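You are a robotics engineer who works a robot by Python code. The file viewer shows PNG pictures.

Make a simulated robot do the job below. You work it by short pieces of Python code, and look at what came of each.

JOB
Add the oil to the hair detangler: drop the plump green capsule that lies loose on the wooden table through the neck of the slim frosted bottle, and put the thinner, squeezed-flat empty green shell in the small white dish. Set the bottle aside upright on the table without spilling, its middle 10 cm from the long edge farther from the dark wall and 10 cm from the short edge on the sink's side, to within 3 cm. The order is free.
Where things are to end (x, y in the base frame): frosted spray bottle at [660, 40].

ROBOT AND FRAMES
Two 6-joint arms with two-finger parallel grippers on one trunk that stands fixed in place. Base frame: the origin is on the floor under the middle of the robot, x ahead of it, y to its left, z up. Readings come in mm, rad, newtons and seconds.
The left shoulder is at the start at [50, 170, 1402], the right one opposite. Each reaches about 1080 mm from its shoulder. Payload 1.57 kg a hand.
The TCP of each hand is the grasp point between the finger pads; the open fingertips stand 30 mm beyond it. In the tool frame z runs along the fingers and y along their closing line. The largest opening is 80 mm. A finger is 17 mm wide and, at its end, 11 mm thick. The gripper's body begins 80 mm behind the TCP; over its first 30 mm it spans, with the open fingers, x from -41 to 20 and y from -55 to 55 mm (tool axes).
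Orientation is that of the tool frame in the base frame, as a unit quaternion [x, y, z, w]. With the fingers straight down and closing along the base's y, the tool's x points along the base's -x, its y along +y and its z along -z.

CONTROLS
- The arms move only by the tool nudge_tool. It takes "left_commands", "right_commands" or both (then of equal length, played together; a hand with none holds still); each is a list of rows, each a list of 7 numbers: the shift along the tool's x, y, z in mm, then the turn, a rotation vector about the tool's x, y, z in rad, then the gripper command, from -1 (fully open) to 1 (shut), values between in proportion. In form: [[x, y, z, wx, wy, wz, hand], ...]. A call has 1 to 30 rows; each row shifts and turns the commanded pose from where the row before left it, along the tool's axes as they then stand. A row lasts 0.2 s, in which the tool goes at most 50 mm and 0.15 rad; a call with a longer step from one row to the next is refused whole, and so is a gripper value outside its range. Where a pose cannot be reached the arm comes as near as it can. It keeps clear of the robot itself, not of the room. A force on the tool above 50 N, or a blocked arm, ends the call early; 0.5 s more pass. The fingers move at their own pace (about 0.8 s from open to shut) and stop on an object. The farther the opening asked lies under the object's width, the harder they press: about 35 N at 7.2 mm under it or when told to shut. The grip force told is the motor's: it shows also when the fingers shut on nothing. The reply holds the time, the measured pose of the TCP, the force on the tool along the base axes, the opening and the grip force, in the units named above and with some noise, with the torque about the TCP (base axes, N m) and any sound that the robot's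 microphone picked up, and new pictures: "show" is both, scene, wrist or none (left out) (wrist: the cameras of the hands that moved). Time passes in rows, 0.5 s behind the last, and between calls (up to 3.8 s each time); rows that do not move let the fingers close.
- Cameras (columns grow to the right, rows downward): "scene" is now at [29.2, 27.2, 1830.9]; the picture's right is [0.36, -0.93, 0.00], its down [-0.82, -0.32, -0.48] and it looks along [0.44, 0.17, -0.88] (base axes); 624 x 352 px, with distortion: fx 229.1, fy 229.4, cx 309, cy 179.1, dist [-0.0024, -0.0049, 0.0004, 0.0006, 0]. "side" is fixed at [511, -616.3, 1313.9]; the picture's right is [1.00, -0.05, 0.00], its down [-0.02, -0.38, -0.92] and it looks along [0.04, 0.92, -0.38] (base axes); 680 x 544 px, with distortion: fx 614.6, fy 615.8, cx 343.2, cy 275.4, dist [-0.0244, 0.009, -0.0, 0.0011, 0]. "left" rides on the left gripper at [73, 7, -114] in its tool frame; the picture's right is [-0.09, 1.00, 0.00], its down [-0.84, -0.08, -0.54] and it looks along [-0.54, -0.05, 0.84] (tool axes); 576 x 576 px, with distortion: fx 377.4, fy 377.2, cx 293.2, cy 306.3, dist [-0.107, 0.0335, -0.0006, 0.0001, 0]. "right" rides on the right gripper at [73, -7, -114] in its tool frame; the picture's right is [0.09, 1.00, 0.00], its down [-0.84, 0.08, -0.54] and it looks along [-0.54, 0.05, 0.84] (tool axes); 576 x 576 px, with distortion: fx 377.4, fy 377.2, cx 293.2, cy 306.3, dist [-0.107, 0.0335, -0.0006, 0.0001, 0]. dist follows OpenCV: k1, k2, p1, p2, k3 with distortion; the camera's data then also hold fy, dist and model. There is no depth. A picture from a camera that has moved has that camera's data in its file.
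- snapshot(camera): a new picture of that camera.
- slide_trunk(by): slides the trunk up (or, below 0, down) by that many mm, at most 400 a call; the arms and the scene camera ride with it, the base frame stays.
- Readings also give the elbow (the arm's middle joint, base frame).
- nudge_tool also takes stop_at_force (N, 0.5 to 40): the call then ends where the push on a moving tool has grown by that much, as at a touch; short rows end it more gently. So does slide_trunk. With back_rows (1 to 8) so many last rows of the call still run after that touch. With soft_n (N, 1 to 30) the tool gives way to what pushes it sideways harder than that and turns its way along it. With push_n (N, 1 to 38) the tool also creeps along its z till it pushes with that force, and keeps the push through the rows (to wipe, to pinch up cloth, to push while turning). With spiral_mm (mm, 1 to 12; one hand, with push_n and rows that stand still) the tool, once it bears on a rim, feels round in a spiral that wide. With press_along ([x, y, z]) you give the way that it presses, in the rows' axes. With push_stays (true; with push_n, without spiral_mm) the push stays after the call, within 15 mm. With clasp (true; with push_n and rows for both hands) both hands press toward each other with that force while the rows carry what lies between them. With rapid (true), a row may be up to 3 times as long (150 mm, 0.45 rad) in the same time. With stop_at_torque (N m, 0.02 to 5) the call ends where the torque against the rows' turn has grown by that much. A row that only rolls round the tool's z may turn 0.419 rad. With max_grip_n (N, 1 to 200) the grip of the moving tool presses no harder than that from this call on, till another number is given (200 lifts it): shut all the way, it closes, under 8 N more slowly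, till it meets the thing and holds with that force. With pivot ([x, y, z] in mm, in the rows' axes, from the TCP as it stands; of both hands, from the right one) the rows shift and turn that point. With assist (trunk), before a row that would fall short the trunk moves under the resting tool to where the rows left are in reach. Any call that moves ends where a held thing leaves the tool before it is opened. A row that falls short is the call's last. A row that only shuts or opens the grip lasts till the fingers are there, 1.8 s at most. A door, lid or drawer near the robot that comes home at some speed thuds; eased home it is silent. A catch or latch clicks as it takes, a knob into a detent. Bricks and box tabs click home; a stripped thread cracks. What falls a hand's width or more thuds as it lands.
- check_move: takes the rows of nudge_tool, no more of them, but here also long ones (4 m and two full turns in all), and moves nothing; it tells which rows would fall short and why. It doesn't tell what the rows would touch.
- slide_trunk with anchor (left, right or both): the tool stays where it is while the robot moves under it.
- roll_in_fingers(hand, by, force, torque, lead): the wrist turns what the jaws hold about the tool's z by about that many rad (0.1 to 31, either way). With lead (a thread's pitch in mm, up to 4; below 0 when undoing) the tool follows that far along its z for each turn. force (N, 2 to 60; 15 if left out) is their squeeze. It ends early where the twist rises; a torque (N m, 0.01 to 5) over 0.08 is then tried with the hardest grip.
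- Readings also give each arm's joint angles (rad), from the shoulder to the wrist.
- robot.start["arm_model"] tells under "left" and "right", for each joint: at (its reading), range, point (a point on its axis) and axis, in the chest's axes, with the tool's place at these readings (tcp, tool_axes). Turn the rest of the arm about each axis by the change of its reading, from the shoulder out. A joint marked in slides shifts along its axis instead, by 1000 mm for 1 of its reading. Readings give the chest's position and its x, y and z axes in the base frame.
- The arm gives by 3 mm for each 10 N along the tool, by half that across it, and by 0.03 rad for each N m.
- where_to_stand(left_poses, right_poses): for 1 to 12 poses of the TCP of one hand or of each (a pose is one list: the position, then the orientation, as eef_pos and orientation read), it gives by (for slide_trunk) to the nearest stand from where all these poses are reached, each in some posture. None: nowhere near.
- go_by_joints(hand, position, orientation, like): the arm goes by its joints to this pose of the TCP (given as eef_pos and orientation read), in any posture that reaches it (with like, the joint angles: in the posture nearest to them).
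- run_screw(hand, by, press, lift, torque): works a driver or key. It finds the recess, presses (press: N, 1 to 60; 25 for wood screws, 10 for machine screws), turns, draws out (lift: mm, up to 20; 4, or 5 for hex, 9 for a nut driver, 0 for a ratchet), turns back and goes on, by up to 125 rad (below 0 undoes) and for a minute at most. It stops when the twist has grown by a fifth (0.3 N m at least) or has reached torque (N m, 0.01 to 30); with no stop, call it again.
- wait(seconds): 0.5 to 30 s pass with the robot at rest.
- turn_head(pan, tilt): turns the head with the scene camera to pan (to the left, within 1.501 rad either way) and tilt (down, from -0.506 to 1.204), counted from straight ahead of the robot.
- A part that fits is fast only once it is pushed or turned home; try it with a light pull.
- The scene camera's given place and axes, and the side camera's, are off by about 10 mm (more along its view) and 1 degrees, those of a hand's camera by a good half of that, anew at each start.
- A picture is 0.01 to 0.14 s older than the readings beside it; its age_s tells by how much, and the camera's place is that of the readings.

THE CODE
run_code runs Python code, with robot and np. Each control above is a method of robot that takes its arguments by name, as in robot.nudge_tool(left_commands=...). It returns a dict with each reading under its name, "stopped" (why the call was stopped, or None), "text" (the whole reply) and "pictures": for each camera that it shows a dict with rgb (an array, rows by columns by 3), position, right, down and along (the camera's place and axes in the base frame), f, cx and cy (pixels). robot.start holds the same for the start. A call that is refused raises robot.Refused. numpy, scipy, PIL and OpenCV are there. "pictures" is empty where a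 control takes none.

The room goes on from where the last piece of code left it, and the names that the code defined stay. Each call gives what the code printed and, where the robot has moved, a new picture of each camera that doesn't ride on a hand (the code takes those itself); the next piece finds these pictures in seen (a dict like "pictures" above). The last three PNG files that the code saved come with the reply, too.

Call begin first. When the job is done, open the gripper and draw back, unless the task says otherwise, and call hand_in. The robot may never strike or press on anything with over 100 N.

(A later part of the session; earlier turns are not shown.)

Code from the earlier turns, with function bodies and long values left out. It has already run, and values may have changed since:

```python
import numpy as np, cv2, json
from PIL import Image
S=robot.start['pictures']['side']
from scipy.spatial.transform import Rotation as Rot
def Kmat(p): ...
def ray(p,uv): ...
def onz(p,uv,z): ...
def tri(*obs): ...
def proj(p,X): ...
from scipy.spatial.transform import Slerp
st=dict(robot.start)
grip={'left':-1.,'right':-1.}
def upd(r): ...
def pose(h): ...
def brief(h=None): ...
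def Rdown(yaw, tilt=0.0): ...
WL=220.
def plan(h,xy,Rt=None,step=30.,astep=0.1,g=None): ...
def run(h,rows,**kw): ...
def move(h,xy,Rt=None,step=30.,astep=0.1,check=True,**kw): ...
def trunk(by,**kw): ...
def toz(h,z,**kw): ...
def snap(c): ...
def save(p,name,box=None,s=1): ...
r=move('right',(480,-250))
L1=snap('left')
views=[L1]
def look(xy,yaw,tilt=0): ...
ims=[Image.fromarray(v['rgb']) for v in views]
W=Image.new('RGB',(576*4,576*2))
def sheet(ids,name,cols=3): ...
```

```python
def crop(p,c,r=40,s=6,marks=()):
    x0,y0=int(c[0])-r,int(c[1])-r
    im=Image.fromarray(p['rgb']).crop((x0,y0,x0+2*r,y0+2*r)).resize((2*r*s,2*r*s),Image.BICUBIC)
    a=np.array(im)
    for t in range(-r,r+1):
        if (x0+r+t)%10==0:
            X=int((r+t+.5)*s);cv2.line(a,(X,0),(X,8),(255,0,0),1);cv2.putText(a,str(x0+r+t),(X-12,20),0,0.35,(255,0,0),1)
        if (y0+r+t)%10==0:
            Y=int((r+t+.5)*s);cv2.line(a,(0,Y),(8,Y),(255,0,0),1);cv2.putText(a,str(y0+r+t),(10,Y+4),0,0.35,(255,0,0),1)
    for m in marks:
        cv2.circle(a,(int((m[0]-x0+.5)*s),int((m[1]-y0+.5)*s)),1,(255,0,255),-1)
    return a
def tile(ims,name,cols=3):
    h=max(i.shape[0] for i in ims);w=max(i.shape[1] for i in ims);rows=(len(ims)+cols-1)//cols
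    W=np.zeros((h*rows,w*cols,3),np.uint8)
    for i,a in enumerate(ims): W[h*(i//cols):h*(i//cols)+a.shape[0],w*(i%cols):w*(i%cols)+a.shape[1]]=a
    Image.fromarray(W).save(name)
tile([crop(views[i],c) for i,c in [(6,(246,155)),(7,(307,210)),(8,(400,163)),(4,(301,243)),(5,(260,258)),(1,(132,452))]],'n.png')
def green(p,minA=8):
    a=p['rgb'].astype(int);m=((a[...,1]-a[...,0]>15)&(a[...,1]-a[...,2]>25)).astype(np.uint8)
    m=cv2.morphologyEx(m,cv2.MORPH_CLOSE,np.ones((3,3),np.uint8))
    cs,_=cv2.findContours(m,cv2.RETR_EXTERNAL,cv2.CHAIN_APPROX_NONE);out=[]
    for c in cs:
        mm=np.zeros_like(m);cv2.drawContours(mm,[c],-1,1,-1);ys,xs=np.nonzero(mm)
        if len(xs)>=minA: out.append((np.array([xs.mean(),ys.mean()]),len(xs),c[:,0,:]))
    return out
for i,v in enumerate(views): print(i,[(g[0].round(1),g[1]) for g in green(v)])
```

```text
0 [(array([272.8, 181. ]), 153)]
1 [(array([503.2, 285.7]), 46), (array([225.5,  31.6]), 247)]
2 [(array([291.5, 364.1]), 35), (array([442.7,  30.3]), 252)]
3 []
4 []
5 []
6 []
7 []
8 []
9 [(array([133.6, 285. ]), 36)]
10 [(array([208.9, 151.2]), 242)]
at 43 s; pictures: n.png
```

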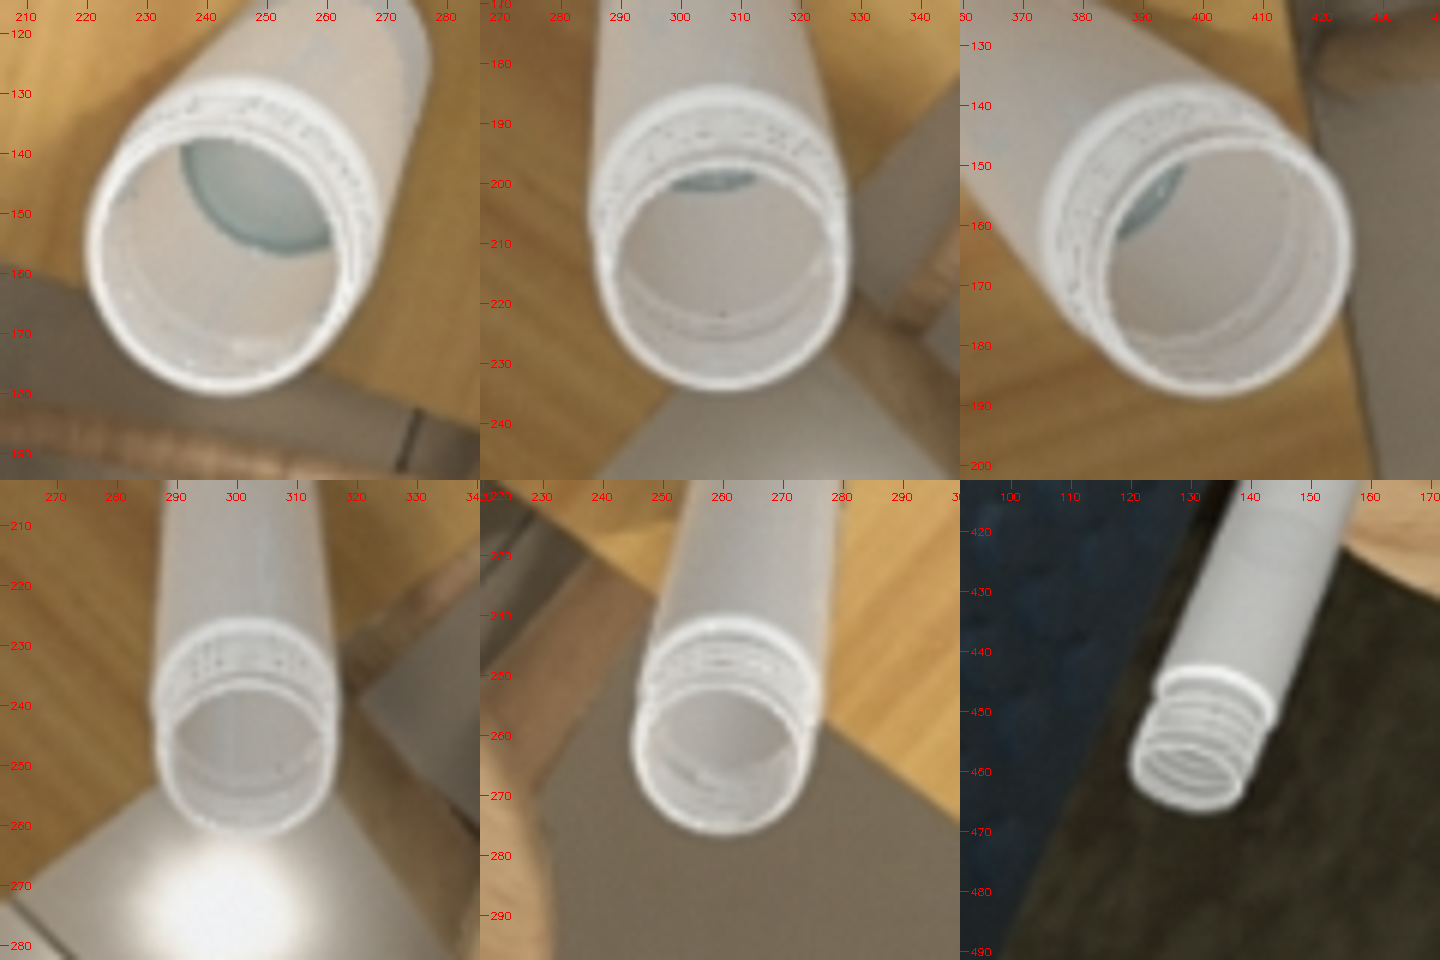

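```python
cand={'tube':[(0,(305,249)),(1,(182,114)),(9,(201,265)),(10,(305,162))],
'pin':[(0,(519,134)),(1,(391,232)),(2,(302,256))],
'c1':[(0,(83,275)),(9,(261,438)),(10,(219,380))],
'c2':[(0,(401,465)),(3,(300,272)),(4,(213,310)),(5,(103,127)),(6,(34,99)),(7,(222,321))],
'fun':[(0,(556,16)),(1,(485,181)),(2,(388,310))]}
ims=[]
for k,l in cand.items():
    for i,c in l:
        a=crop(views[i],c,r=15,s=10,marks=[c]);cv2.putText(a,f'{k} {i} {c}',(60,290),0,0.5,(0,0,255),1);ims.append(a)
tile(ims,'n.png',5)
```

```text
at 43 s; pictures: n.png
```

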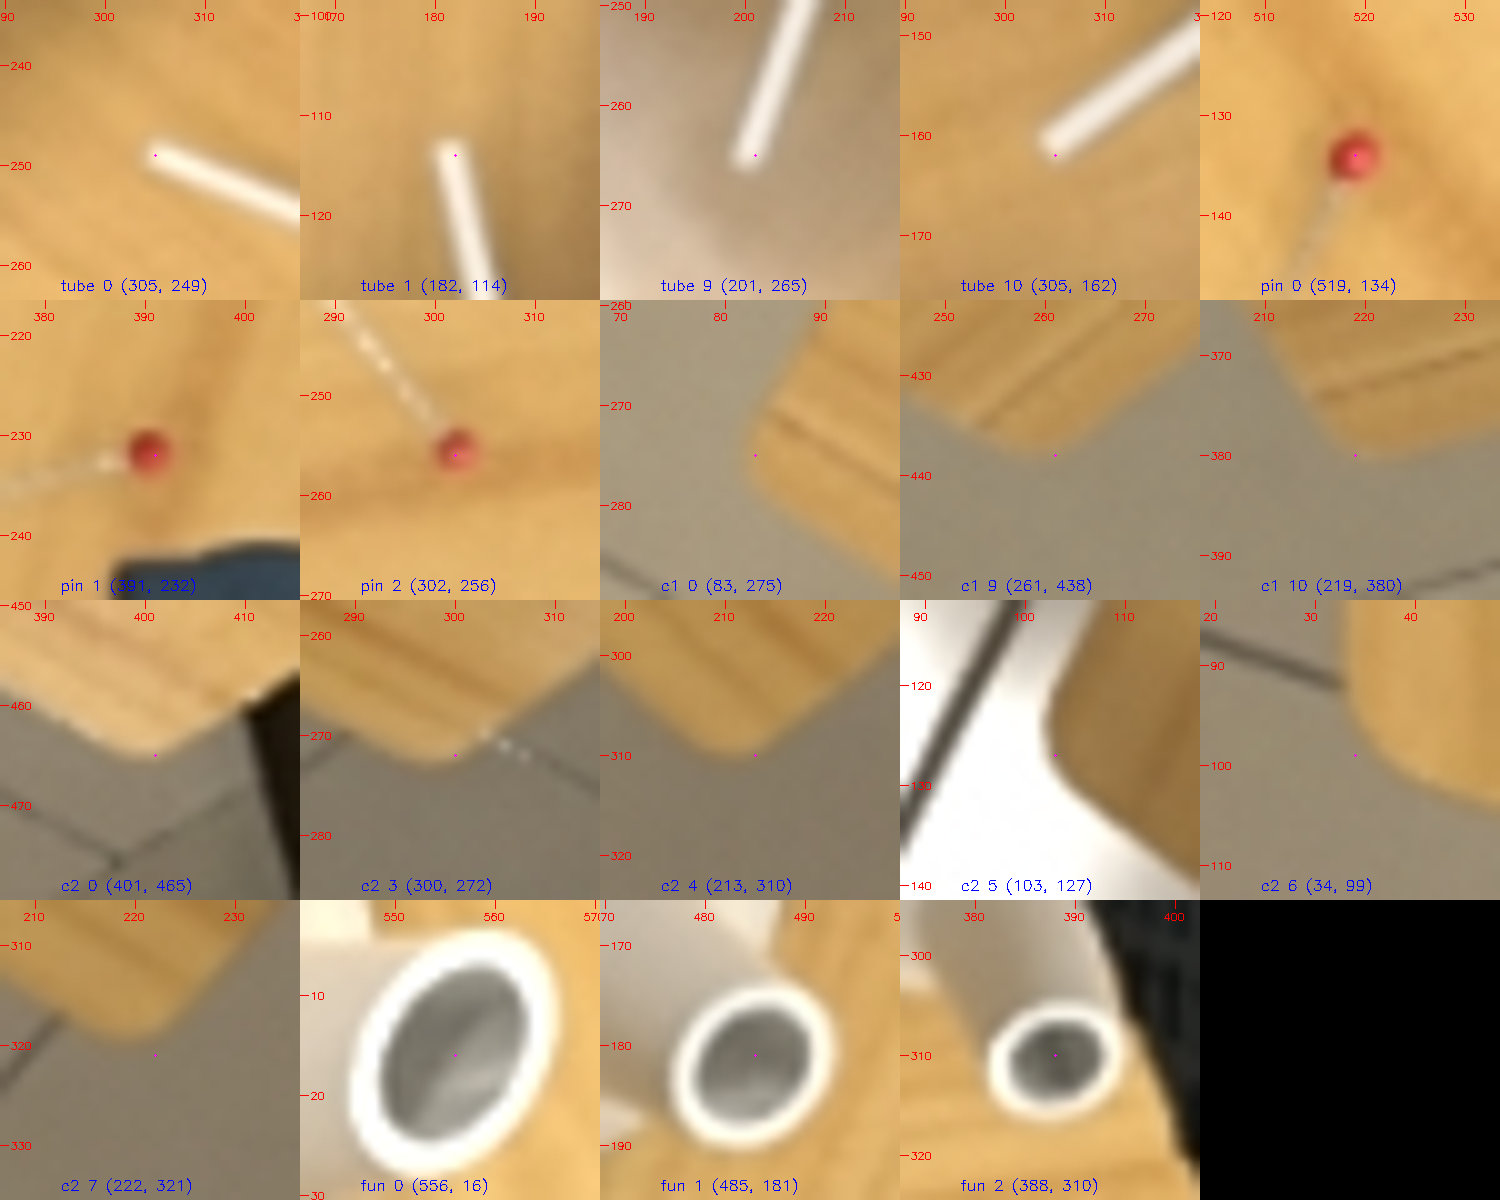

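```python
from scipy.optimize import least_squares
obs={'cap':[(0,(272.8,181)),(1,(225.5,31.6)),(2,(442.7,30.3)),(10,(208.9,151.2))],
'shell':[(1,(503.2,285.7)),(2,(291.5,364.1))],
'neck':[(6,(241.8,157.8)),(7,(307.3,215.4)),(8,(403.5,167.1)),(4,(301.8,248.7)),(5,(259.6,263.7)),(1,(129.4,461.1))],
'tube':[(0,(304.2,248.7)),(1,(181.3,112.6)),(9,(200.0,266.3)),(10,(304.2,161.3))],
'pin':[(0,(518.9,134.1)),(1,(390.4,231.8)),(2,(302.2,255.6))],
'c1':[(0,(82.3,275.5)),(9,(259.8,438)),(10,(219.6,380))],
'c2':[(0,(400.3,465.3)),(3,(298,272.7)),(4,(211,310.4)),(5,(102.2,125.6)),(6,(35.8,99)),(7,(219.7,319.3))],
'fun':[(0,(555.8,15.8)),(1,(484.8,182.1)),(2,(388.1,310.4))]}
def corr(p,c,e=None):
    q=dict(p);M=np.array([p['right'],p['down'],p['along']],float).T
    U,_,V=np.linalg.svd(M);M=U@V
    pos=np.array(p['position'],float)+M@c[:3];M2=M@Rot.from_rotvec(c[3:]).as_matrix()
    if e is not None:
        pos=pos+e[:3];M2=Rot.from_rotvec(e[3:]).as_matrix()@M2
    q['position']=pos;q['right'],q['down'],q['along']=M2.T;return q
def BA(obs,views):
    names=list(obs);vid=sorted({i for l in obs.values() for i,_ in l})
    X0=np.array([tri(*[(views[i],uv) for i,uv in obs[k]])[0] for k in names])
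    def res(x):
        c=x[:6];X=x[6:6+3*len(names)].reshape(-1,3);E=x[6+3*len(names):].reshape(-1,6)
        cv={i:corr(views[i],c,E[j]) for j,i in enumerate(vid)};r=[]
        for k,Xk in zip(names,X):
            for i,uv in obs[k]: r+=list((proj(cv[i],Xk)[0]-uv)/(0.8 if k in('c1','c2') else 0.4))
        return np.r_[r,c[:3]/5,c[3:]/0.012,(E[:,:3]/0.3).ravel(),(E[:,3:]/0.0012).ravel()]
    s=least_squares(res,np.r_[np.zeros(6),X0.ravel(),np.zeros(6*len(vid))],x_scale='jac')
    cov=np.linalg.inv(s.jac.T@s.jac);sd=np.sqrt(np.diag(cov))
    print('cost',2*s.cost,'n',len(s.fun)-len(s.x),'c',s.x[:6].round(4),'sd',sd[:6].round(4))
    P={k:s.x[6+3*j:9+3*j] for j,k in enumerate(names)}
    for j,k in enumerate(names): print(k,P[k].round(1),sd[6+3*j:9+3*j].round(1))
    return s.x[:6],P
cL,P=BA(obs,views)
for k in obs: print(k,tri(*[(corr(views[i],cL),uv) for i,uv in obs[k]]))
```

```text
cost 50.72351745211509 n 38 c [ 4.9645e+00  1.9892e+00  7.4880e+00 -1.9000e-03 -0.0000e+00 -6.5000e-03] sd [4.9300e-01 1.8640e+00 2.8485e+00 1.7000e-03 1.8000e-03 1.8000e-03]
cap [584.7 116.2 760.9] [0.3 0.4 3.6]
shell [488.8 446.3 758.1] [1.  2.2 4.4]
neck [882.7 341.8 869.3] [0.3 0.3 3.4]
tube [647.  138.7 769.3] [0.3 0.3 3.5]
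pin [560.3 326.2 758.5] [0.4 0.9 3.8]
c1 [662.8 -93.6 754.6] [0.8 1.8 3.9]
c2 [1014.5  257.3  754.8] [1.2 0.6 3.4]
fun [482.6 305.2 812.7] [0.6 0.7 3.6]
cap (array([584.7, 116.3, 760.5]), [0.3, 1.2, 1.4, 0.4])
shell (array([487.9, 448.2, 755.6]), [0.5, 0.5])
neck (array([882.9, 341.9, 868.9]), [0.3, 1.4, 0.6, 1.2, 0.4, 0.3])
tube (array([647.1, 138.5, 769.6]), [0.1, 0.6, 0.4, 0.8])
pin (array([560.4, 326.5, 758.3]), [0.3, 0.9, 0.7])
c1 (array([663. , -93.5, 754.9]), [0.8, 1.2, 0.9])
c2 (array([1014. ,  257.3,  755.1]), [0.8, 1.0, 1.8, 0.5, 1.0, 1.8])
fun (array([482.4, 305.5, 812.1]), [0.5, 0.9, 0.5])
at 43 s; pictures: none, as the robot has not moved
```

```python
def G(gap): return float(1-gap/40.)
def setgrip(h,gap,n=2,**kw):
    grip[h]=G(gap); return run(h,[[0,0,0,0,0,0,grip[h]]]*n,**kw)
def blob3(p,z,near,c=None):
    q=corr(p,cL if c is None else c);uv=proj(q,[near[0],near[1],z])[0]
    g=min(green(p),key=lambda g:np.linalg.norm(g[0]-uv))
    pts=np.array([onz(q,u.astype(float),z)[:2] for u in g[2]]);m=onz(q,g[0],z)
    w,V=np.linalg.eigh(np.cov((pts-m[:2]).T));a=V[:,1];b=V[:,0]
    return m.round(1),round(float(np.degrees(np.arctan2(a[1],a[0]))%180),1),np.ptp(pts@a).round(1),np.ptp(pts@b).round(1),g[0].round(1)
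for i in (0,1,2,10): print(blob3(views[i],760.5,P['cap']))
for i in (1,2): print(blob3(views[i],758,P['shell']))
setgrip('left',24)
move('left',(585,116),Rdown(-90))
toz('left',830); upd(robot.wait(seconds=0.5))
p=snap('left');views.append(p);print(len(views)-1,blob3(p,760.5,P['cap']));brief('left')
save(p,'l.png',s=2)
```

```text
(array([584.9, 116. , 760.5]), 90.1, np.float64(16.7), np.float64(7.5), array([272.8, 181. ]))
(array([584.9, 115. , 760.5]), 90.6, np.float64(17.4), np.float64(7.3), array([225.5,  31.6]))
(array([584.1, 117.5, 760.5]), 87.3, np.float64(17.5), np.float64(7.6), array([442.7,  30.3]))
(array([585. , 116.5, 760.5]), 87.0, np.float64(17.3), np.float64(7.5), array([208.9, 151.2]))
(array([488.6, 445.6, 758. ]), 118.4, np.float64(15.1), np.float64(4.0), array([503.2, 285.7]))
(array([488.9, 447.1, 758. ]), 118.6, np.float64(15.7), np.float64(4.2), array([291.5, 364.1]))
11 (array([523.5, 122.5, 760.5]), 139.2, np.float64(17.7), np.float64(8.3), array([159.1, 226.2]))
left [585.2, 115.4, 831.0] [0.705, 0.709, -0.003, -0.001] F [-0.1, -0.3, -0.1] gap 24.2 gf 0.1 q [-0.099, 0.0, 0.07, 0.07, 0.002, -1.574, -1.466]
t 47.9 chest 1050.7 stopped None
at 48 s; pictures: scene, side, l.png
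```

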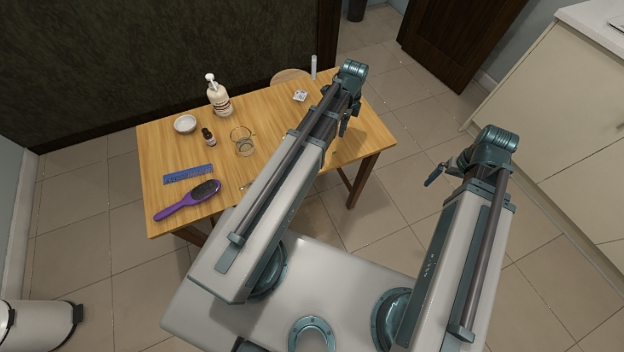

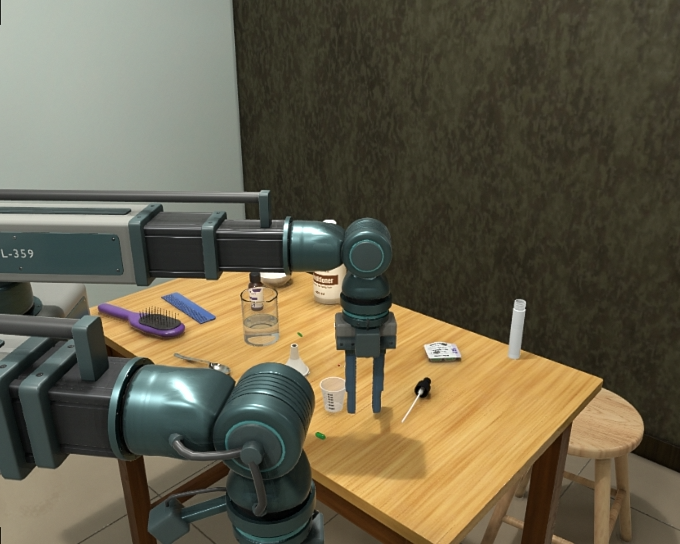

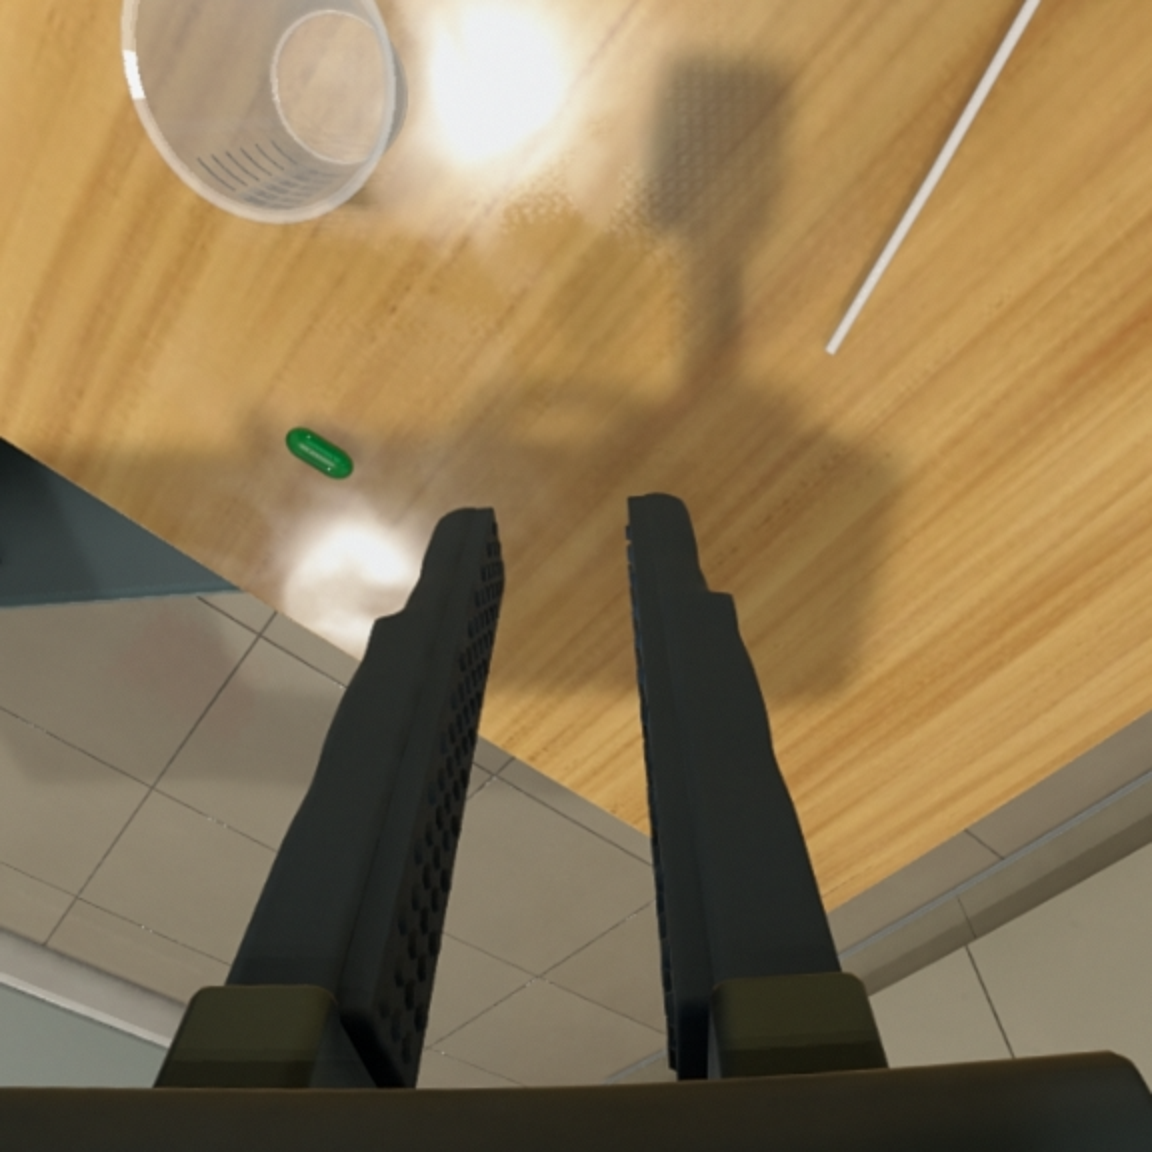

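```python
for k in range(3):
    p=snap('left');print(st['time_s'],blob3(p,760.5,(523,122)))
    upd(robot.wait(seconds=1.0))
q=corr(p,cL)
print('tube predicted px',proj(q,P['tube']),'seen ~(415,176)')
S2=snap('side')
tile([crop(S,(400,400),r=130,s=3),crop(S2,(400,400),r=130,s=3)],'n.png',2)
brief()
```

```text
47.9 (array([523.5, 122.5, 760.5]), 139.2, np.float64(17.7), np.float64(8.3), array([159.1, 226.2]))
48.9 (array([523.6, 122.4, 760.5]), 139.1, np.float64(17.9), np.float64(8.3), array([159.1, 226.2]))
49.9 (array([523.6, 122.4, 760.5]), 139.1, np.float64(17.9), np.float64(8.3), array([159.1, 226.2]))
tube predicted px [[412.19435944 178.24820507]] seen ~(415,176)
left [585.3, 115.4, 831.0] [0.705, 0.709, -0.003, -0.001] F [0.3, -0.1, -0.6] gap 24.2 gf 0.0 q [-0.099, 0.0, 0.07, 0.07, 0.002, -1.574, -1.466]
right [481.1, -249.7, 830.7] [0.0, 1.0, 0.0, -0.001] F [0.2, 0.3, -0.4] gap 80.0 gf 0.0 q [0.185, 0.0, 0.003, 0.033, -0.002, -1.573, -0.185]
t 50.9 chest 1050.6 stopped None
at 51 s; pictures: scene, side, n.png
```

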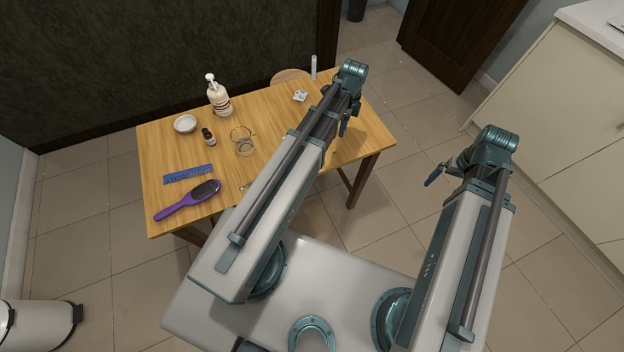

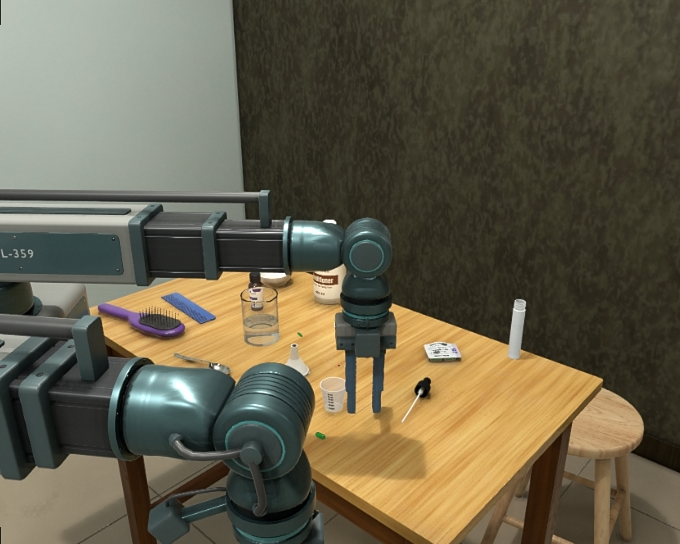

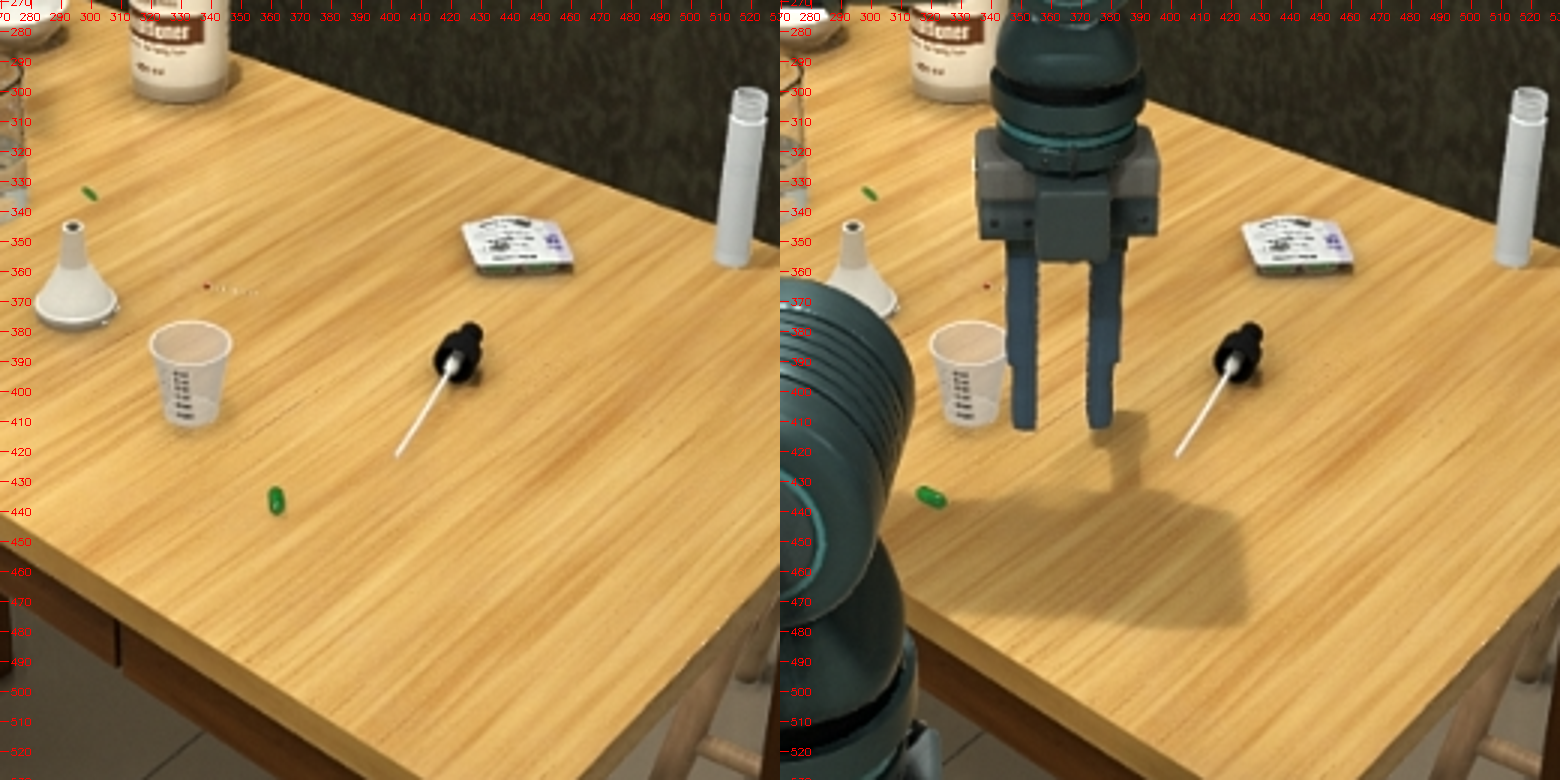

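```python
toz('left',797);upd(robot.wait(seconds=0.5));brief('left')
p=snap('left');views.append(p);print(len(views)-1,blob3(p,760.5,(523,122)))
for k in range(12):
    r=trunk(-1.5,stop_at_force=3);upd(robot.wait(seconds=0.5))
    print(st['left_eef_pos'],st['left_wrist_force'],st['chest position'][2])
    if r['stopped'] or abs(st['left_wrist_force'][2])>1.5: break
p=snap('left');views.append(p);print(len(views)-1,blob3(p,760.5,(523,122)));save(p,'l.png',s=1.5)
```

```text
left [587.4, 116.7, 795.6] [0.706, 0.708, -0.003, -0.001] F [0.4, 0.0, 0.3] gap 24.2 gf 0.1 q [-0.101, 0.0, 0.07, 0.07, 0.002, -1.574, -1.466]
t 52.5 chest 1017.9 stopped None
12 (array([524.3, 120.8, 760.5]), 140.0, np.float64(18.0), np.float64(8.9), array([135.5, 255.7]))
[586.2, 114.6, 795.1] [-0.8, -0.6, 0.8] 1016.1
[585.2, 116.1, 793.1] [0.8, -1.0, -0.4] 1014.7
[585.4, 114.9, 792.4] [0.7, -1.1, -0.3] 1013.6
[585.6, 115.8, 791.3] [0.6, 0.1, -0.2] 1011.4
[585.5, 114.8, 788.1] [1.0, 0.1, -0.2] 1010.1
[585.7, 115.0, 787.8] [1.3, -0.2, -0.6] 1007.7
[585.2, 115.0, 785.8] [-1.0, -0.3, 0.0] 1006.2
[584.9, 115.2, 784.6] [-0.4, 0.0, 0.3] 1004.7
[585.0, 115.0, 783.6] [-0.3, -0.1, -0.8] 1004.7
[584.4, 116.0, 780.2] [-0.5, 0.0, 0.0] 1002.1
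STOP time_s: 66.7
left_eef_pos: [585.3, 115.1, 780.4]
left_orientation: [0.706, 0.709, -0.001, 0.0]
left_wrist_force: [0.3, 0.1, 4.0]
left_torque: [0.06, -0.08, -0.02]
left_finger_gap: 24.2
left_grip_force: 0.2
left_joint angles: [-0.101, 0.0, 0.068, 0.068, 0.002, -1.571, -1.464]
left_elbow: [486.9, 126.9, 1000.4]
right_eef_pos: [478.8, -249.7, 779.9]
right_orientation: [0.0, 1.0, 0.0, -0.001]
right_wrist_force: [-0.7, -0.3, 0.1]
right_torque: [-0.03, 0.01, 0.0]
right_finger_gap: 80.0
right_grip_force: 0.0
right_joint angles: [0.185, 0.0, 0.003, 0.031, -0.002, -1.573, -0.185]
right_elbow: [382.0, -231.8, 998.6]
trunk travel left (down, up): [-506.0, 464.0]
chest position: [0.2, -0.7, 1000.9]
chest axes: [[1.0, 0.0, -0.0008], [0.0, 1.0, 0.0002], [0.0008, -0.0002, 1.0]]
head pan, tilt: [0.368, 1.073]
stopped: the force on the tool changed by as much as was asked; the commanded pose is now the measured one
[585.3, 115.1, 780.4] [-0.3, -0.1, 4.9] 1000.9
13 (array([523. , 121.1, 760.5]), 139.8, np.float64(18.0), np.float64(9.2), array([120.7, 273.4]))
at 67 s; pictures: scene, side, l.png
```

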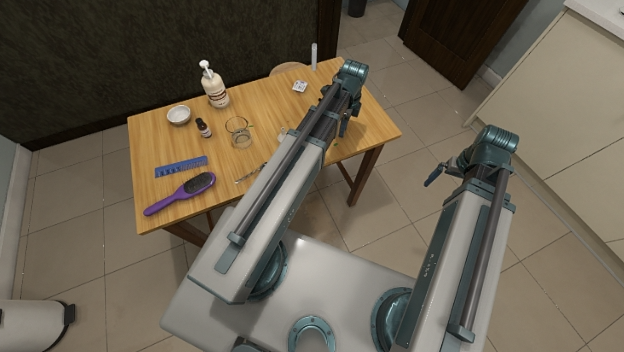

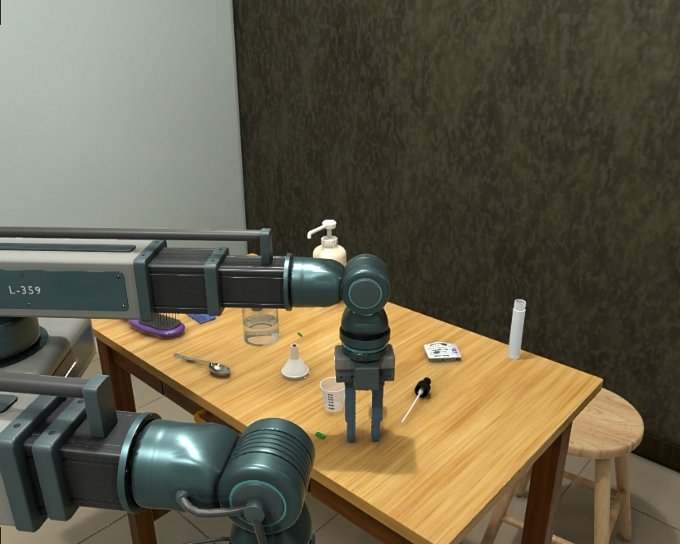

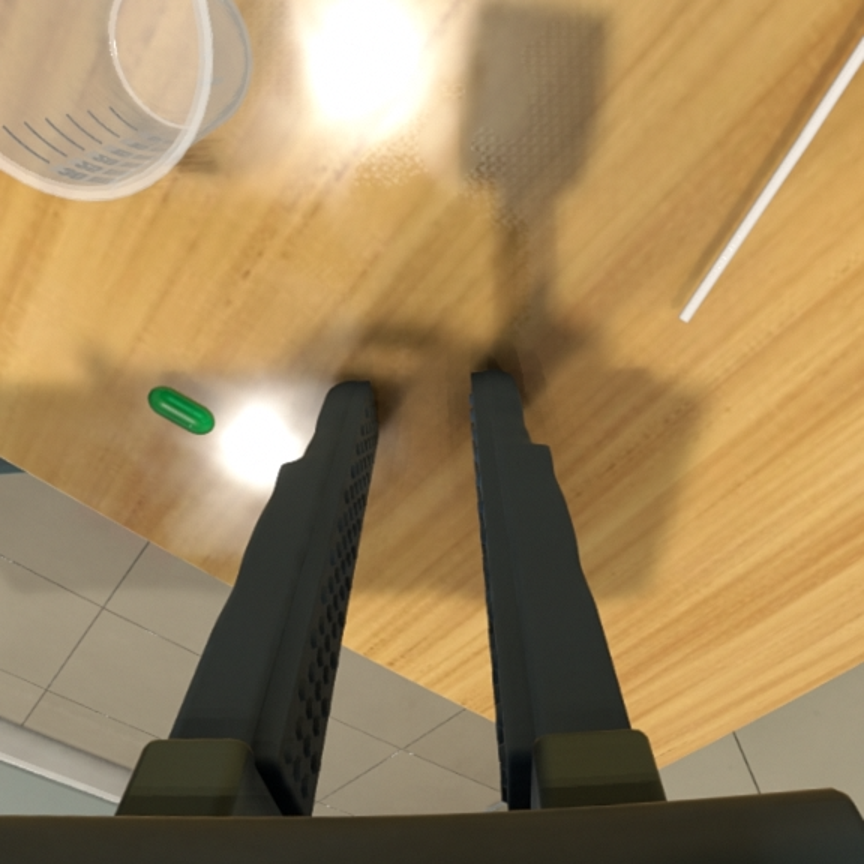

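```python
trunk(25);upd(robot.wait(seconds=0.5));brief('left')
rel=[]
for v in views:
    M=np.array([v['right'],v['down'],v['along']]).T
    t=v['R'].inv().apply(v['position']-v['tcp']);Rr=v['R'].inv()*Rot.from_matrix(M);rel.append((t,Rr));print(t.round(1),Rr.as_rotvec().round(4))
tile([crop(views[11],(247,258),r=20,s=10),crop(views[11],(316,254),r=20,s=10),crop(views[3],(176,266),r=20,s=10),crop(views[1],(390,252),r=20,s=10),crop(views[11],(415,176),r=20,s=10),crop(views[13],(456,213),r=20,s=10)],'n.png',3)
```

```text
left [585.0, 115.4, 806.0] [0.706, 0.708, -0.003, -0.001] F [0.2, 0.1, 0.2] gap 24.2 gf 0.1 q [-0.101, 0.0, 0.07, 0.07, 0.002, -1.574, -1.466]
t 68.7 chest 1026.7 stopped None
[  72.1    7.4 -115. ] [-0.4324 -0.4742  1.613 ]
[  72.1    4.5 -116.3] [-0.4319 -0.4744  1.6113]
[  71.4    5.8 -114.5] [-0.432  -0.4748  1.6141]
[  71.8    6.4 -113.6] [-0.4352 -0.4749  1.6123]
[  71.4    9.  -112.9] [-0.4335 -0.4755  1.6134]
[  72.3    5.3 -114.3] [-0.4323 -0.4748  1.6146]
[  72.7    5.  -115.9] [-0.4345 -0.4747  1.6128]
[  74.     5.8 -114.5] [-0.4349 -0.4757  1.6133]
[  73.7    7.2 -113.7] [-0.4363 -0.4737  1.6129]
[  74.1    8.3 -114.7] [-0.433  -0.4757  1.6115]
[  72.8    8.5 -114. ] [-0.4326 -0.4744  1.613 ]
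[  75.4    8.8 -114.6] [-0.432  -0.4736  1.6142]
[  72.5    6.4 -114.8] [-0.4327 -0.4729  1.6113]
[  74.1    7.1 -113.9] [-0.4331 -0.4729  1.6127]
at 69 s; pictures: scene, side, n.png
```

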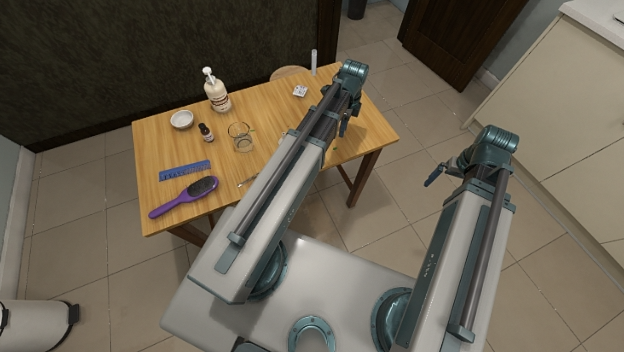

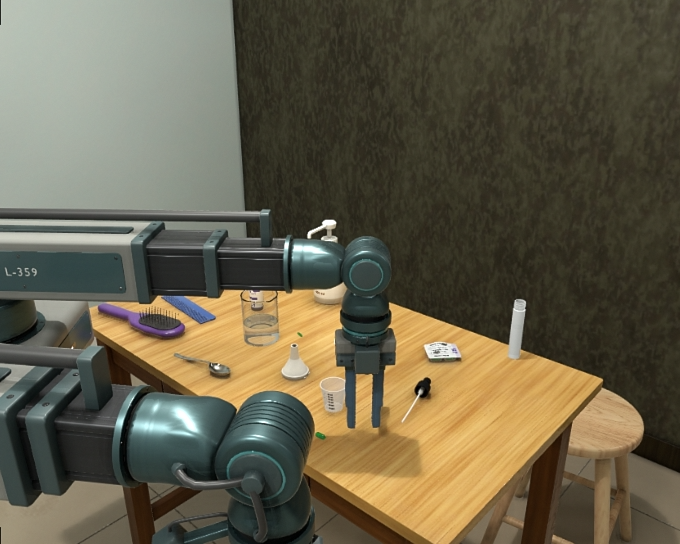

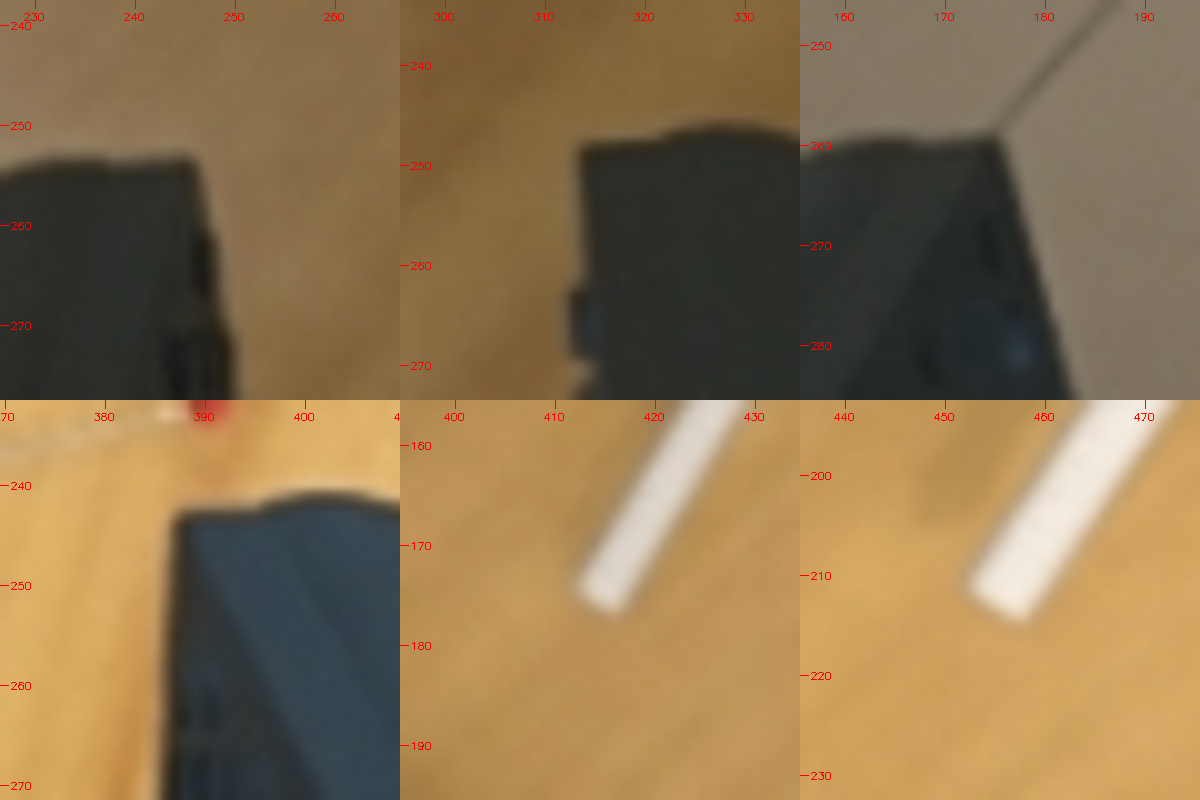

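```python
for i in (11,12,13): print(views[i]['position'],views[i]['tcp'])
tN=np.mean([r[0] for r in rel],0);RN=Rot.concatenate([r[1] for r in rel]).mean();print(tN)
def toolcam(p=None,c=None):
    q={k:views[0][k] for k in('f','fy','cx','cy','dist')};q['position']=tN;q['right'],q['down'],q['along']=RN.as_matrix().T
    if p is not None:q['rgb']=p['rgb']
    return corr(q,cL if c is None else c)
obs['tube']+= [(11,(414.2,175.7)),(13,(455.2,213.0))]
obs['cap2']=[(11,(159.1,226.2)),(12,(135.5,255.7)),(13,(120.7,273.4))]
tips=[(-12.1,(246,253.2)),(12.1,(313.3,248)),(-40.05,(175.5,259)),(40.05,(386.8,242.7))]
def BA2(obs,views,zc):
    names=list(obs);vid=sorted({i for l in obs.values() for i,_ in l})
    X0=np.array([P.get(k,[524,122,755]) for k in names])
    def res(x):
        c=x[:6];f=x[6:8];X=x[8:8+3*len(names)].reshape(-1,3);E=x[8+3*len(names):].reshape(-1,6)
        cv={i:corr(views[i],c,E[j]) for j,i in enumerate(vid)};r=[]
        for k,Xk in zip(names,X):
            for i,uv in obs[k]: r+=list((proj(cv[i],Xk)[0]-uv)/(0.8 if k in('c1','c2') else 0.4))
            if k in zc: r.append((Xk[2]-zc[k])/0.7)
        tc=toolcam(c=c)
        for y,uv in tips: r+=list((proj(tc,[f[0],y+np.sign(y)*f[1],30])[0]-uv)/0.5)
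        return np.r_[r,(f[0]-8)/1.5,f[1]/1,c[:3]/5,c[3:]/0.012,(E[:,:3]/0.7).ravel(),(E[:,3:]/0.0012).ravel()]
    s=least_squares(res,np.r_[cL,8,0,X0.ravel(),np.zeros(6*len(vid))],x_scale='jac')
    sd=np.sqrt(np.diag(np.linalg.inv(s.jac.T@s.jac)))
    print('cost',2*s.cost,'n',len(s.fun)-len(s.x),'c',s.x[:8].round(4),'sd',sd[:8].round(4))
    Q={k:s.x[8+3*j:11+3*j] for j,k in enumerate(names)}
    for j,k in enumerate(names): print(k,Q[k].round(1),sd[8+3*j:11+3*j].round(1))
    return s.x[:6],Q
cL,P=BA2(obs,views,{'c1':751,'c2':751,'cap':755,'cap2':755,'pin':753})
tc=toolcam();print(tc['position'])
for y,uv in tips: print(y,onz(tc,uv,30).round(1))
for i in (11,12,13): print(blob3(views[i],755,P['cap2']))
```

```text
[594.2 191.2 945.3] [585.2 115.4 831. ]
[594.2 189.5 910.2] [587.4 116.7 795.6]
[592.2 189.4 894.2] [585.3 115.1 780.4]
[  72.88650487    6.8141289  -114.47902205]
cost 41.5388301123108 n 58 c [ 4.4974e+00 -1.6626e+00  1.2630e+01 -3.2000e-03  1.0000e-03 -6.1000e-03
  6.9723e+00  9.8700e-01] sd [0.3179 0.5966 0.6272 0.0017 0.0019 0.0015 0.4405 0.171 ]
cap [584.9 116.4 755.2] [0.4 0.4 0.6]
shell [489.1 446.2 752.6] [1.  2.1 2.5]
neck [882.7 341.7 863.4] [0.5 0.4 1. ]
tube [647.  138.9 763.6] [0.4 0.4 1. ]
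pin [560.6 326.2 752.9] [0.4 0.6 0.6]
c1 [662.6 -91.5 750.7] [0.8 1.1 0.7]
c2 [1013.2  257.7  750.9] [0.8 0.7 0.7]
fun [482.8 305.1 806.9] [0.5 0.7 1.1]
cap2 [523.6 121.6 755. ] [0.7 0.6 0.7]
[  67.04895291   10.79648686 -102.96507269]
-12.1 [  7. -13.  30.]
12.1 [ 6.9 13.  30. ]
-40.05 [  7.1 -41.1  30. ]
40.05 [ 6.9 41.2 30. ]
(array([523.6, 122.8, 755. ]), 139.1, np.float64(17.7), np.float64(8.2), array([159.1, 226.2]))
(array([524.4, 121.2, 755. ]), 139.9, np.float64(17.9), np.float64(8.9), array([135.5, 255.7]))
(array([523.1, 121.6, 755. ]), 139.7, np.float64(17.9), np.float64(9.2), array([120.7, 273.4]))
at 69 s; pictures: none, as the robot has not moved
```

```python
TZ=751.
def intool(p,zt,near=(280,240)):
    tc=toolcam(p);g=min(green(p),key=lambda g:np.linalg.norm(g[0]-np.array(near)))
    pts=np.array([onz(tc,u.astype(float),zt)[:2] for u in g[2]]);m=onz(tc,g[0],zt)
    w,V=np.linalg.eigh(np.cov((pts-m[:2]).T));a=V[:,1];b=V[:,0]
    return m.round(1),round(float((np.degrees(np.arctan2(a[1],a[0]))+90)%180-90),1),np.ptp(pts@a).round(1),np.ptp(pts@b).round(1),g[0].round(1)
Rc=Rdown(-40.5); tgt=np.array([523.7,121.8,0])-Rc.apply([-4.5,0,0])
trunk(15)
move('left',tgt[:2],Rc,step=15);upd(robot.wait(seconds=0.5))
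p=snap('left');print(blob3(p,755,P['cap2']),intool(p,st['chest position'][2]-220.7-755))
toz('left',797);upd(robot.wait(seconds=0.5))
p=snap('left');print(blob3(p,755,P['cap2']),intool(p,st['chest position'][2]-220.7-755));brief('left')
save(p,'l.png',(140,120,440,420),3)
```

```text
(array([521.4, 121.7, 755. ]), 138.7, np.float64(17.5), np.float64(7.0), array([280.3, 239.8])) (array([-3.8, -1.9, 66.2]), 0.8, np.float64(17.7), np.float64(7.1), array([280.3, 239.8]))
(array([523.4, 121.4, 755. ]), 138.5, np.float64(18.1), np.float64(7.1), array([279.1, 261.8])) (array([-3.3, -1.6, 41.3]), 1.1, np.float64(18.0), np.float64(7.1), array([279.1, 261.8]))
left [521.4, 122.8, 795.4] [0.347, 0.938, 0.002, -0.001] F [0.9, -0.2, -0.1] gap 24.2 gf 0.1 q [-0.098, 0.0, 0.037, 0.037, -0.002, -1.571, -0.607]
t 73.7 chest 1017.0 stopped None
at 74 s; pictures: scene, side, l.png
```

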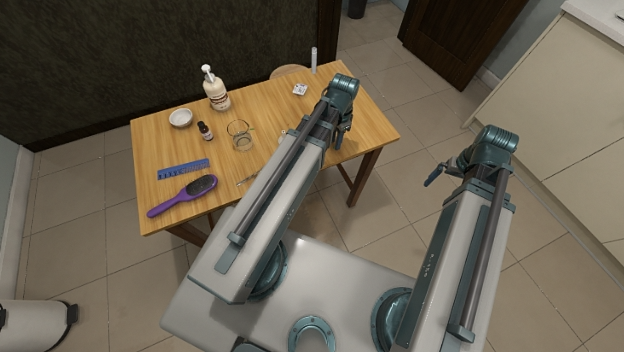

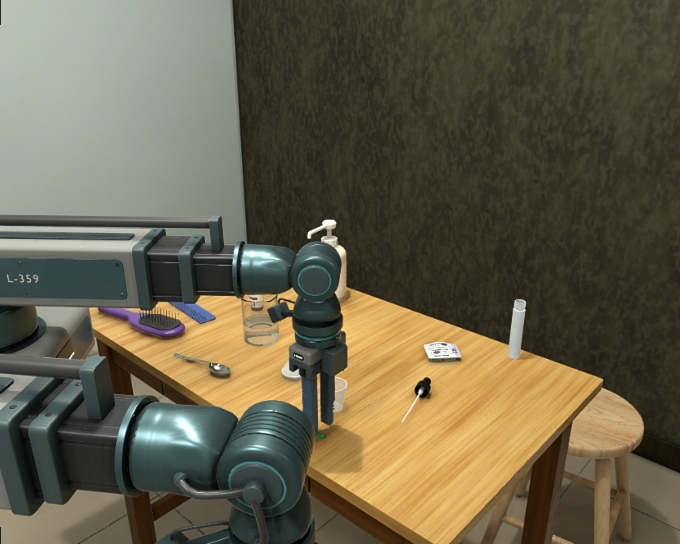

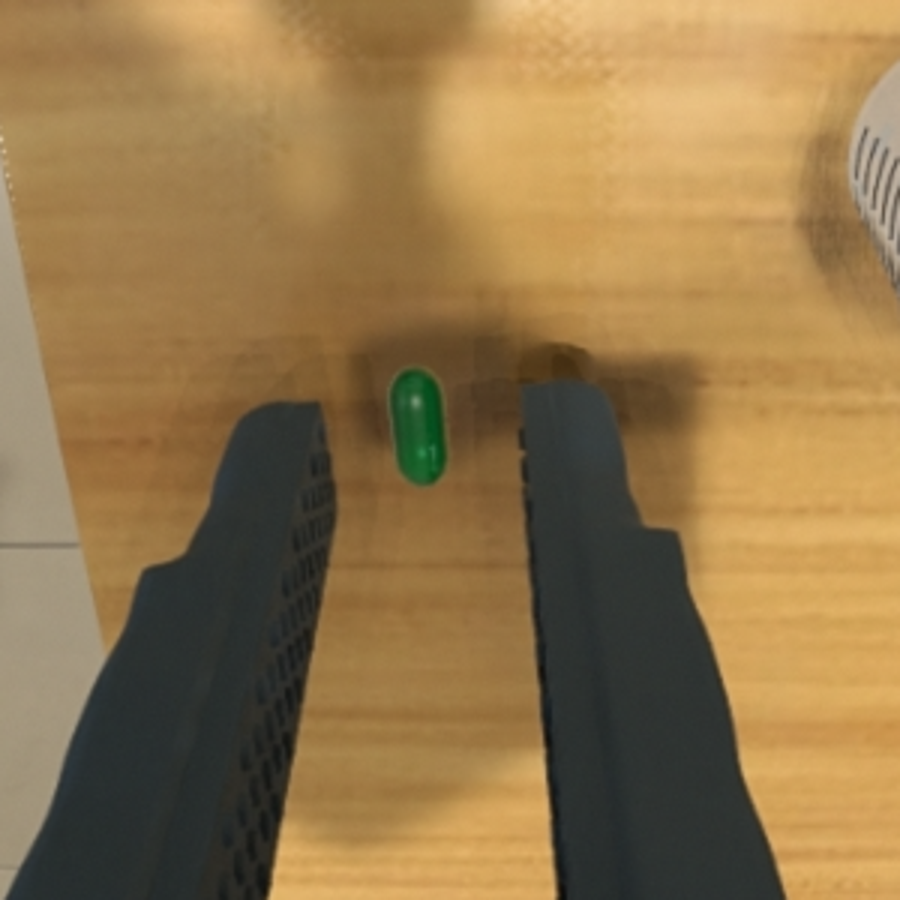

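```python
def shift(h,d,**kw): return run(h,[[*map(float,d),0,0,0,grip[h]]],**kw)
shift('left',(0.7,-1.6,0))
trunk(1005-st['chest position'][2]);upd(robot.wait(seconds=0.5))
def touchdown(h='left',n=10,d=1.0,thr=1.5):
    for k in range(n):
        r=upd(robot.slide_trunk(by=-d,stop_at_force=3));upd(robot.wait(seconds=0.5))
        print(st[h+'_eef_pos'],st[h+'_wrist_force'],st['chest position'][2],r['stopped'])
        if r['stopped'] or st[h+'_wrist_force'][2]>thr: return True
    return False
touchdown()
trunk(0.8+0.3*max(0,st['left_wrist_force'][2]));upd(robot.wait(seconds=0.5))
p=snap('left');print(intool(p,26.8));brief('left')
save(p,'l.png',(140,120,440,420),3)
```

```text
[518.8, 122.8, 783.7] [0.2, 0.3, -0.4] 1003.8 None
[518.9, 123.6, 782.5] [0.0, -0.8, 0.4] 1003.2 None
[519.1, 123.9, 780.1] [-0.6, -0.3, 0.4] 1000.0 None
[518.2, 122.5, 779.9] [0.8, 1.2, 4.5] 1000.6 the force on the tool changed by as much as was asked; the commanded pose is now the measured one
(array([-4.8, -0. , 26.8]), 0.7, np.float64(17.8), np.float64(6.9), array([282.2, 281.2]))
left [520.2, 124.3, 781.3] [0.346, 0.938, 0.002, -0.001] F [-0.1, -0.8, 0.4] gap 24.0 gf 0.0 q [-0.099, 0.0, 0.035, 0.035, -0.002, -1.571, -0.607]
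t 82.2 chest 1002.2 stopped None
at 82 s; pictures: scene, side, l.png
```

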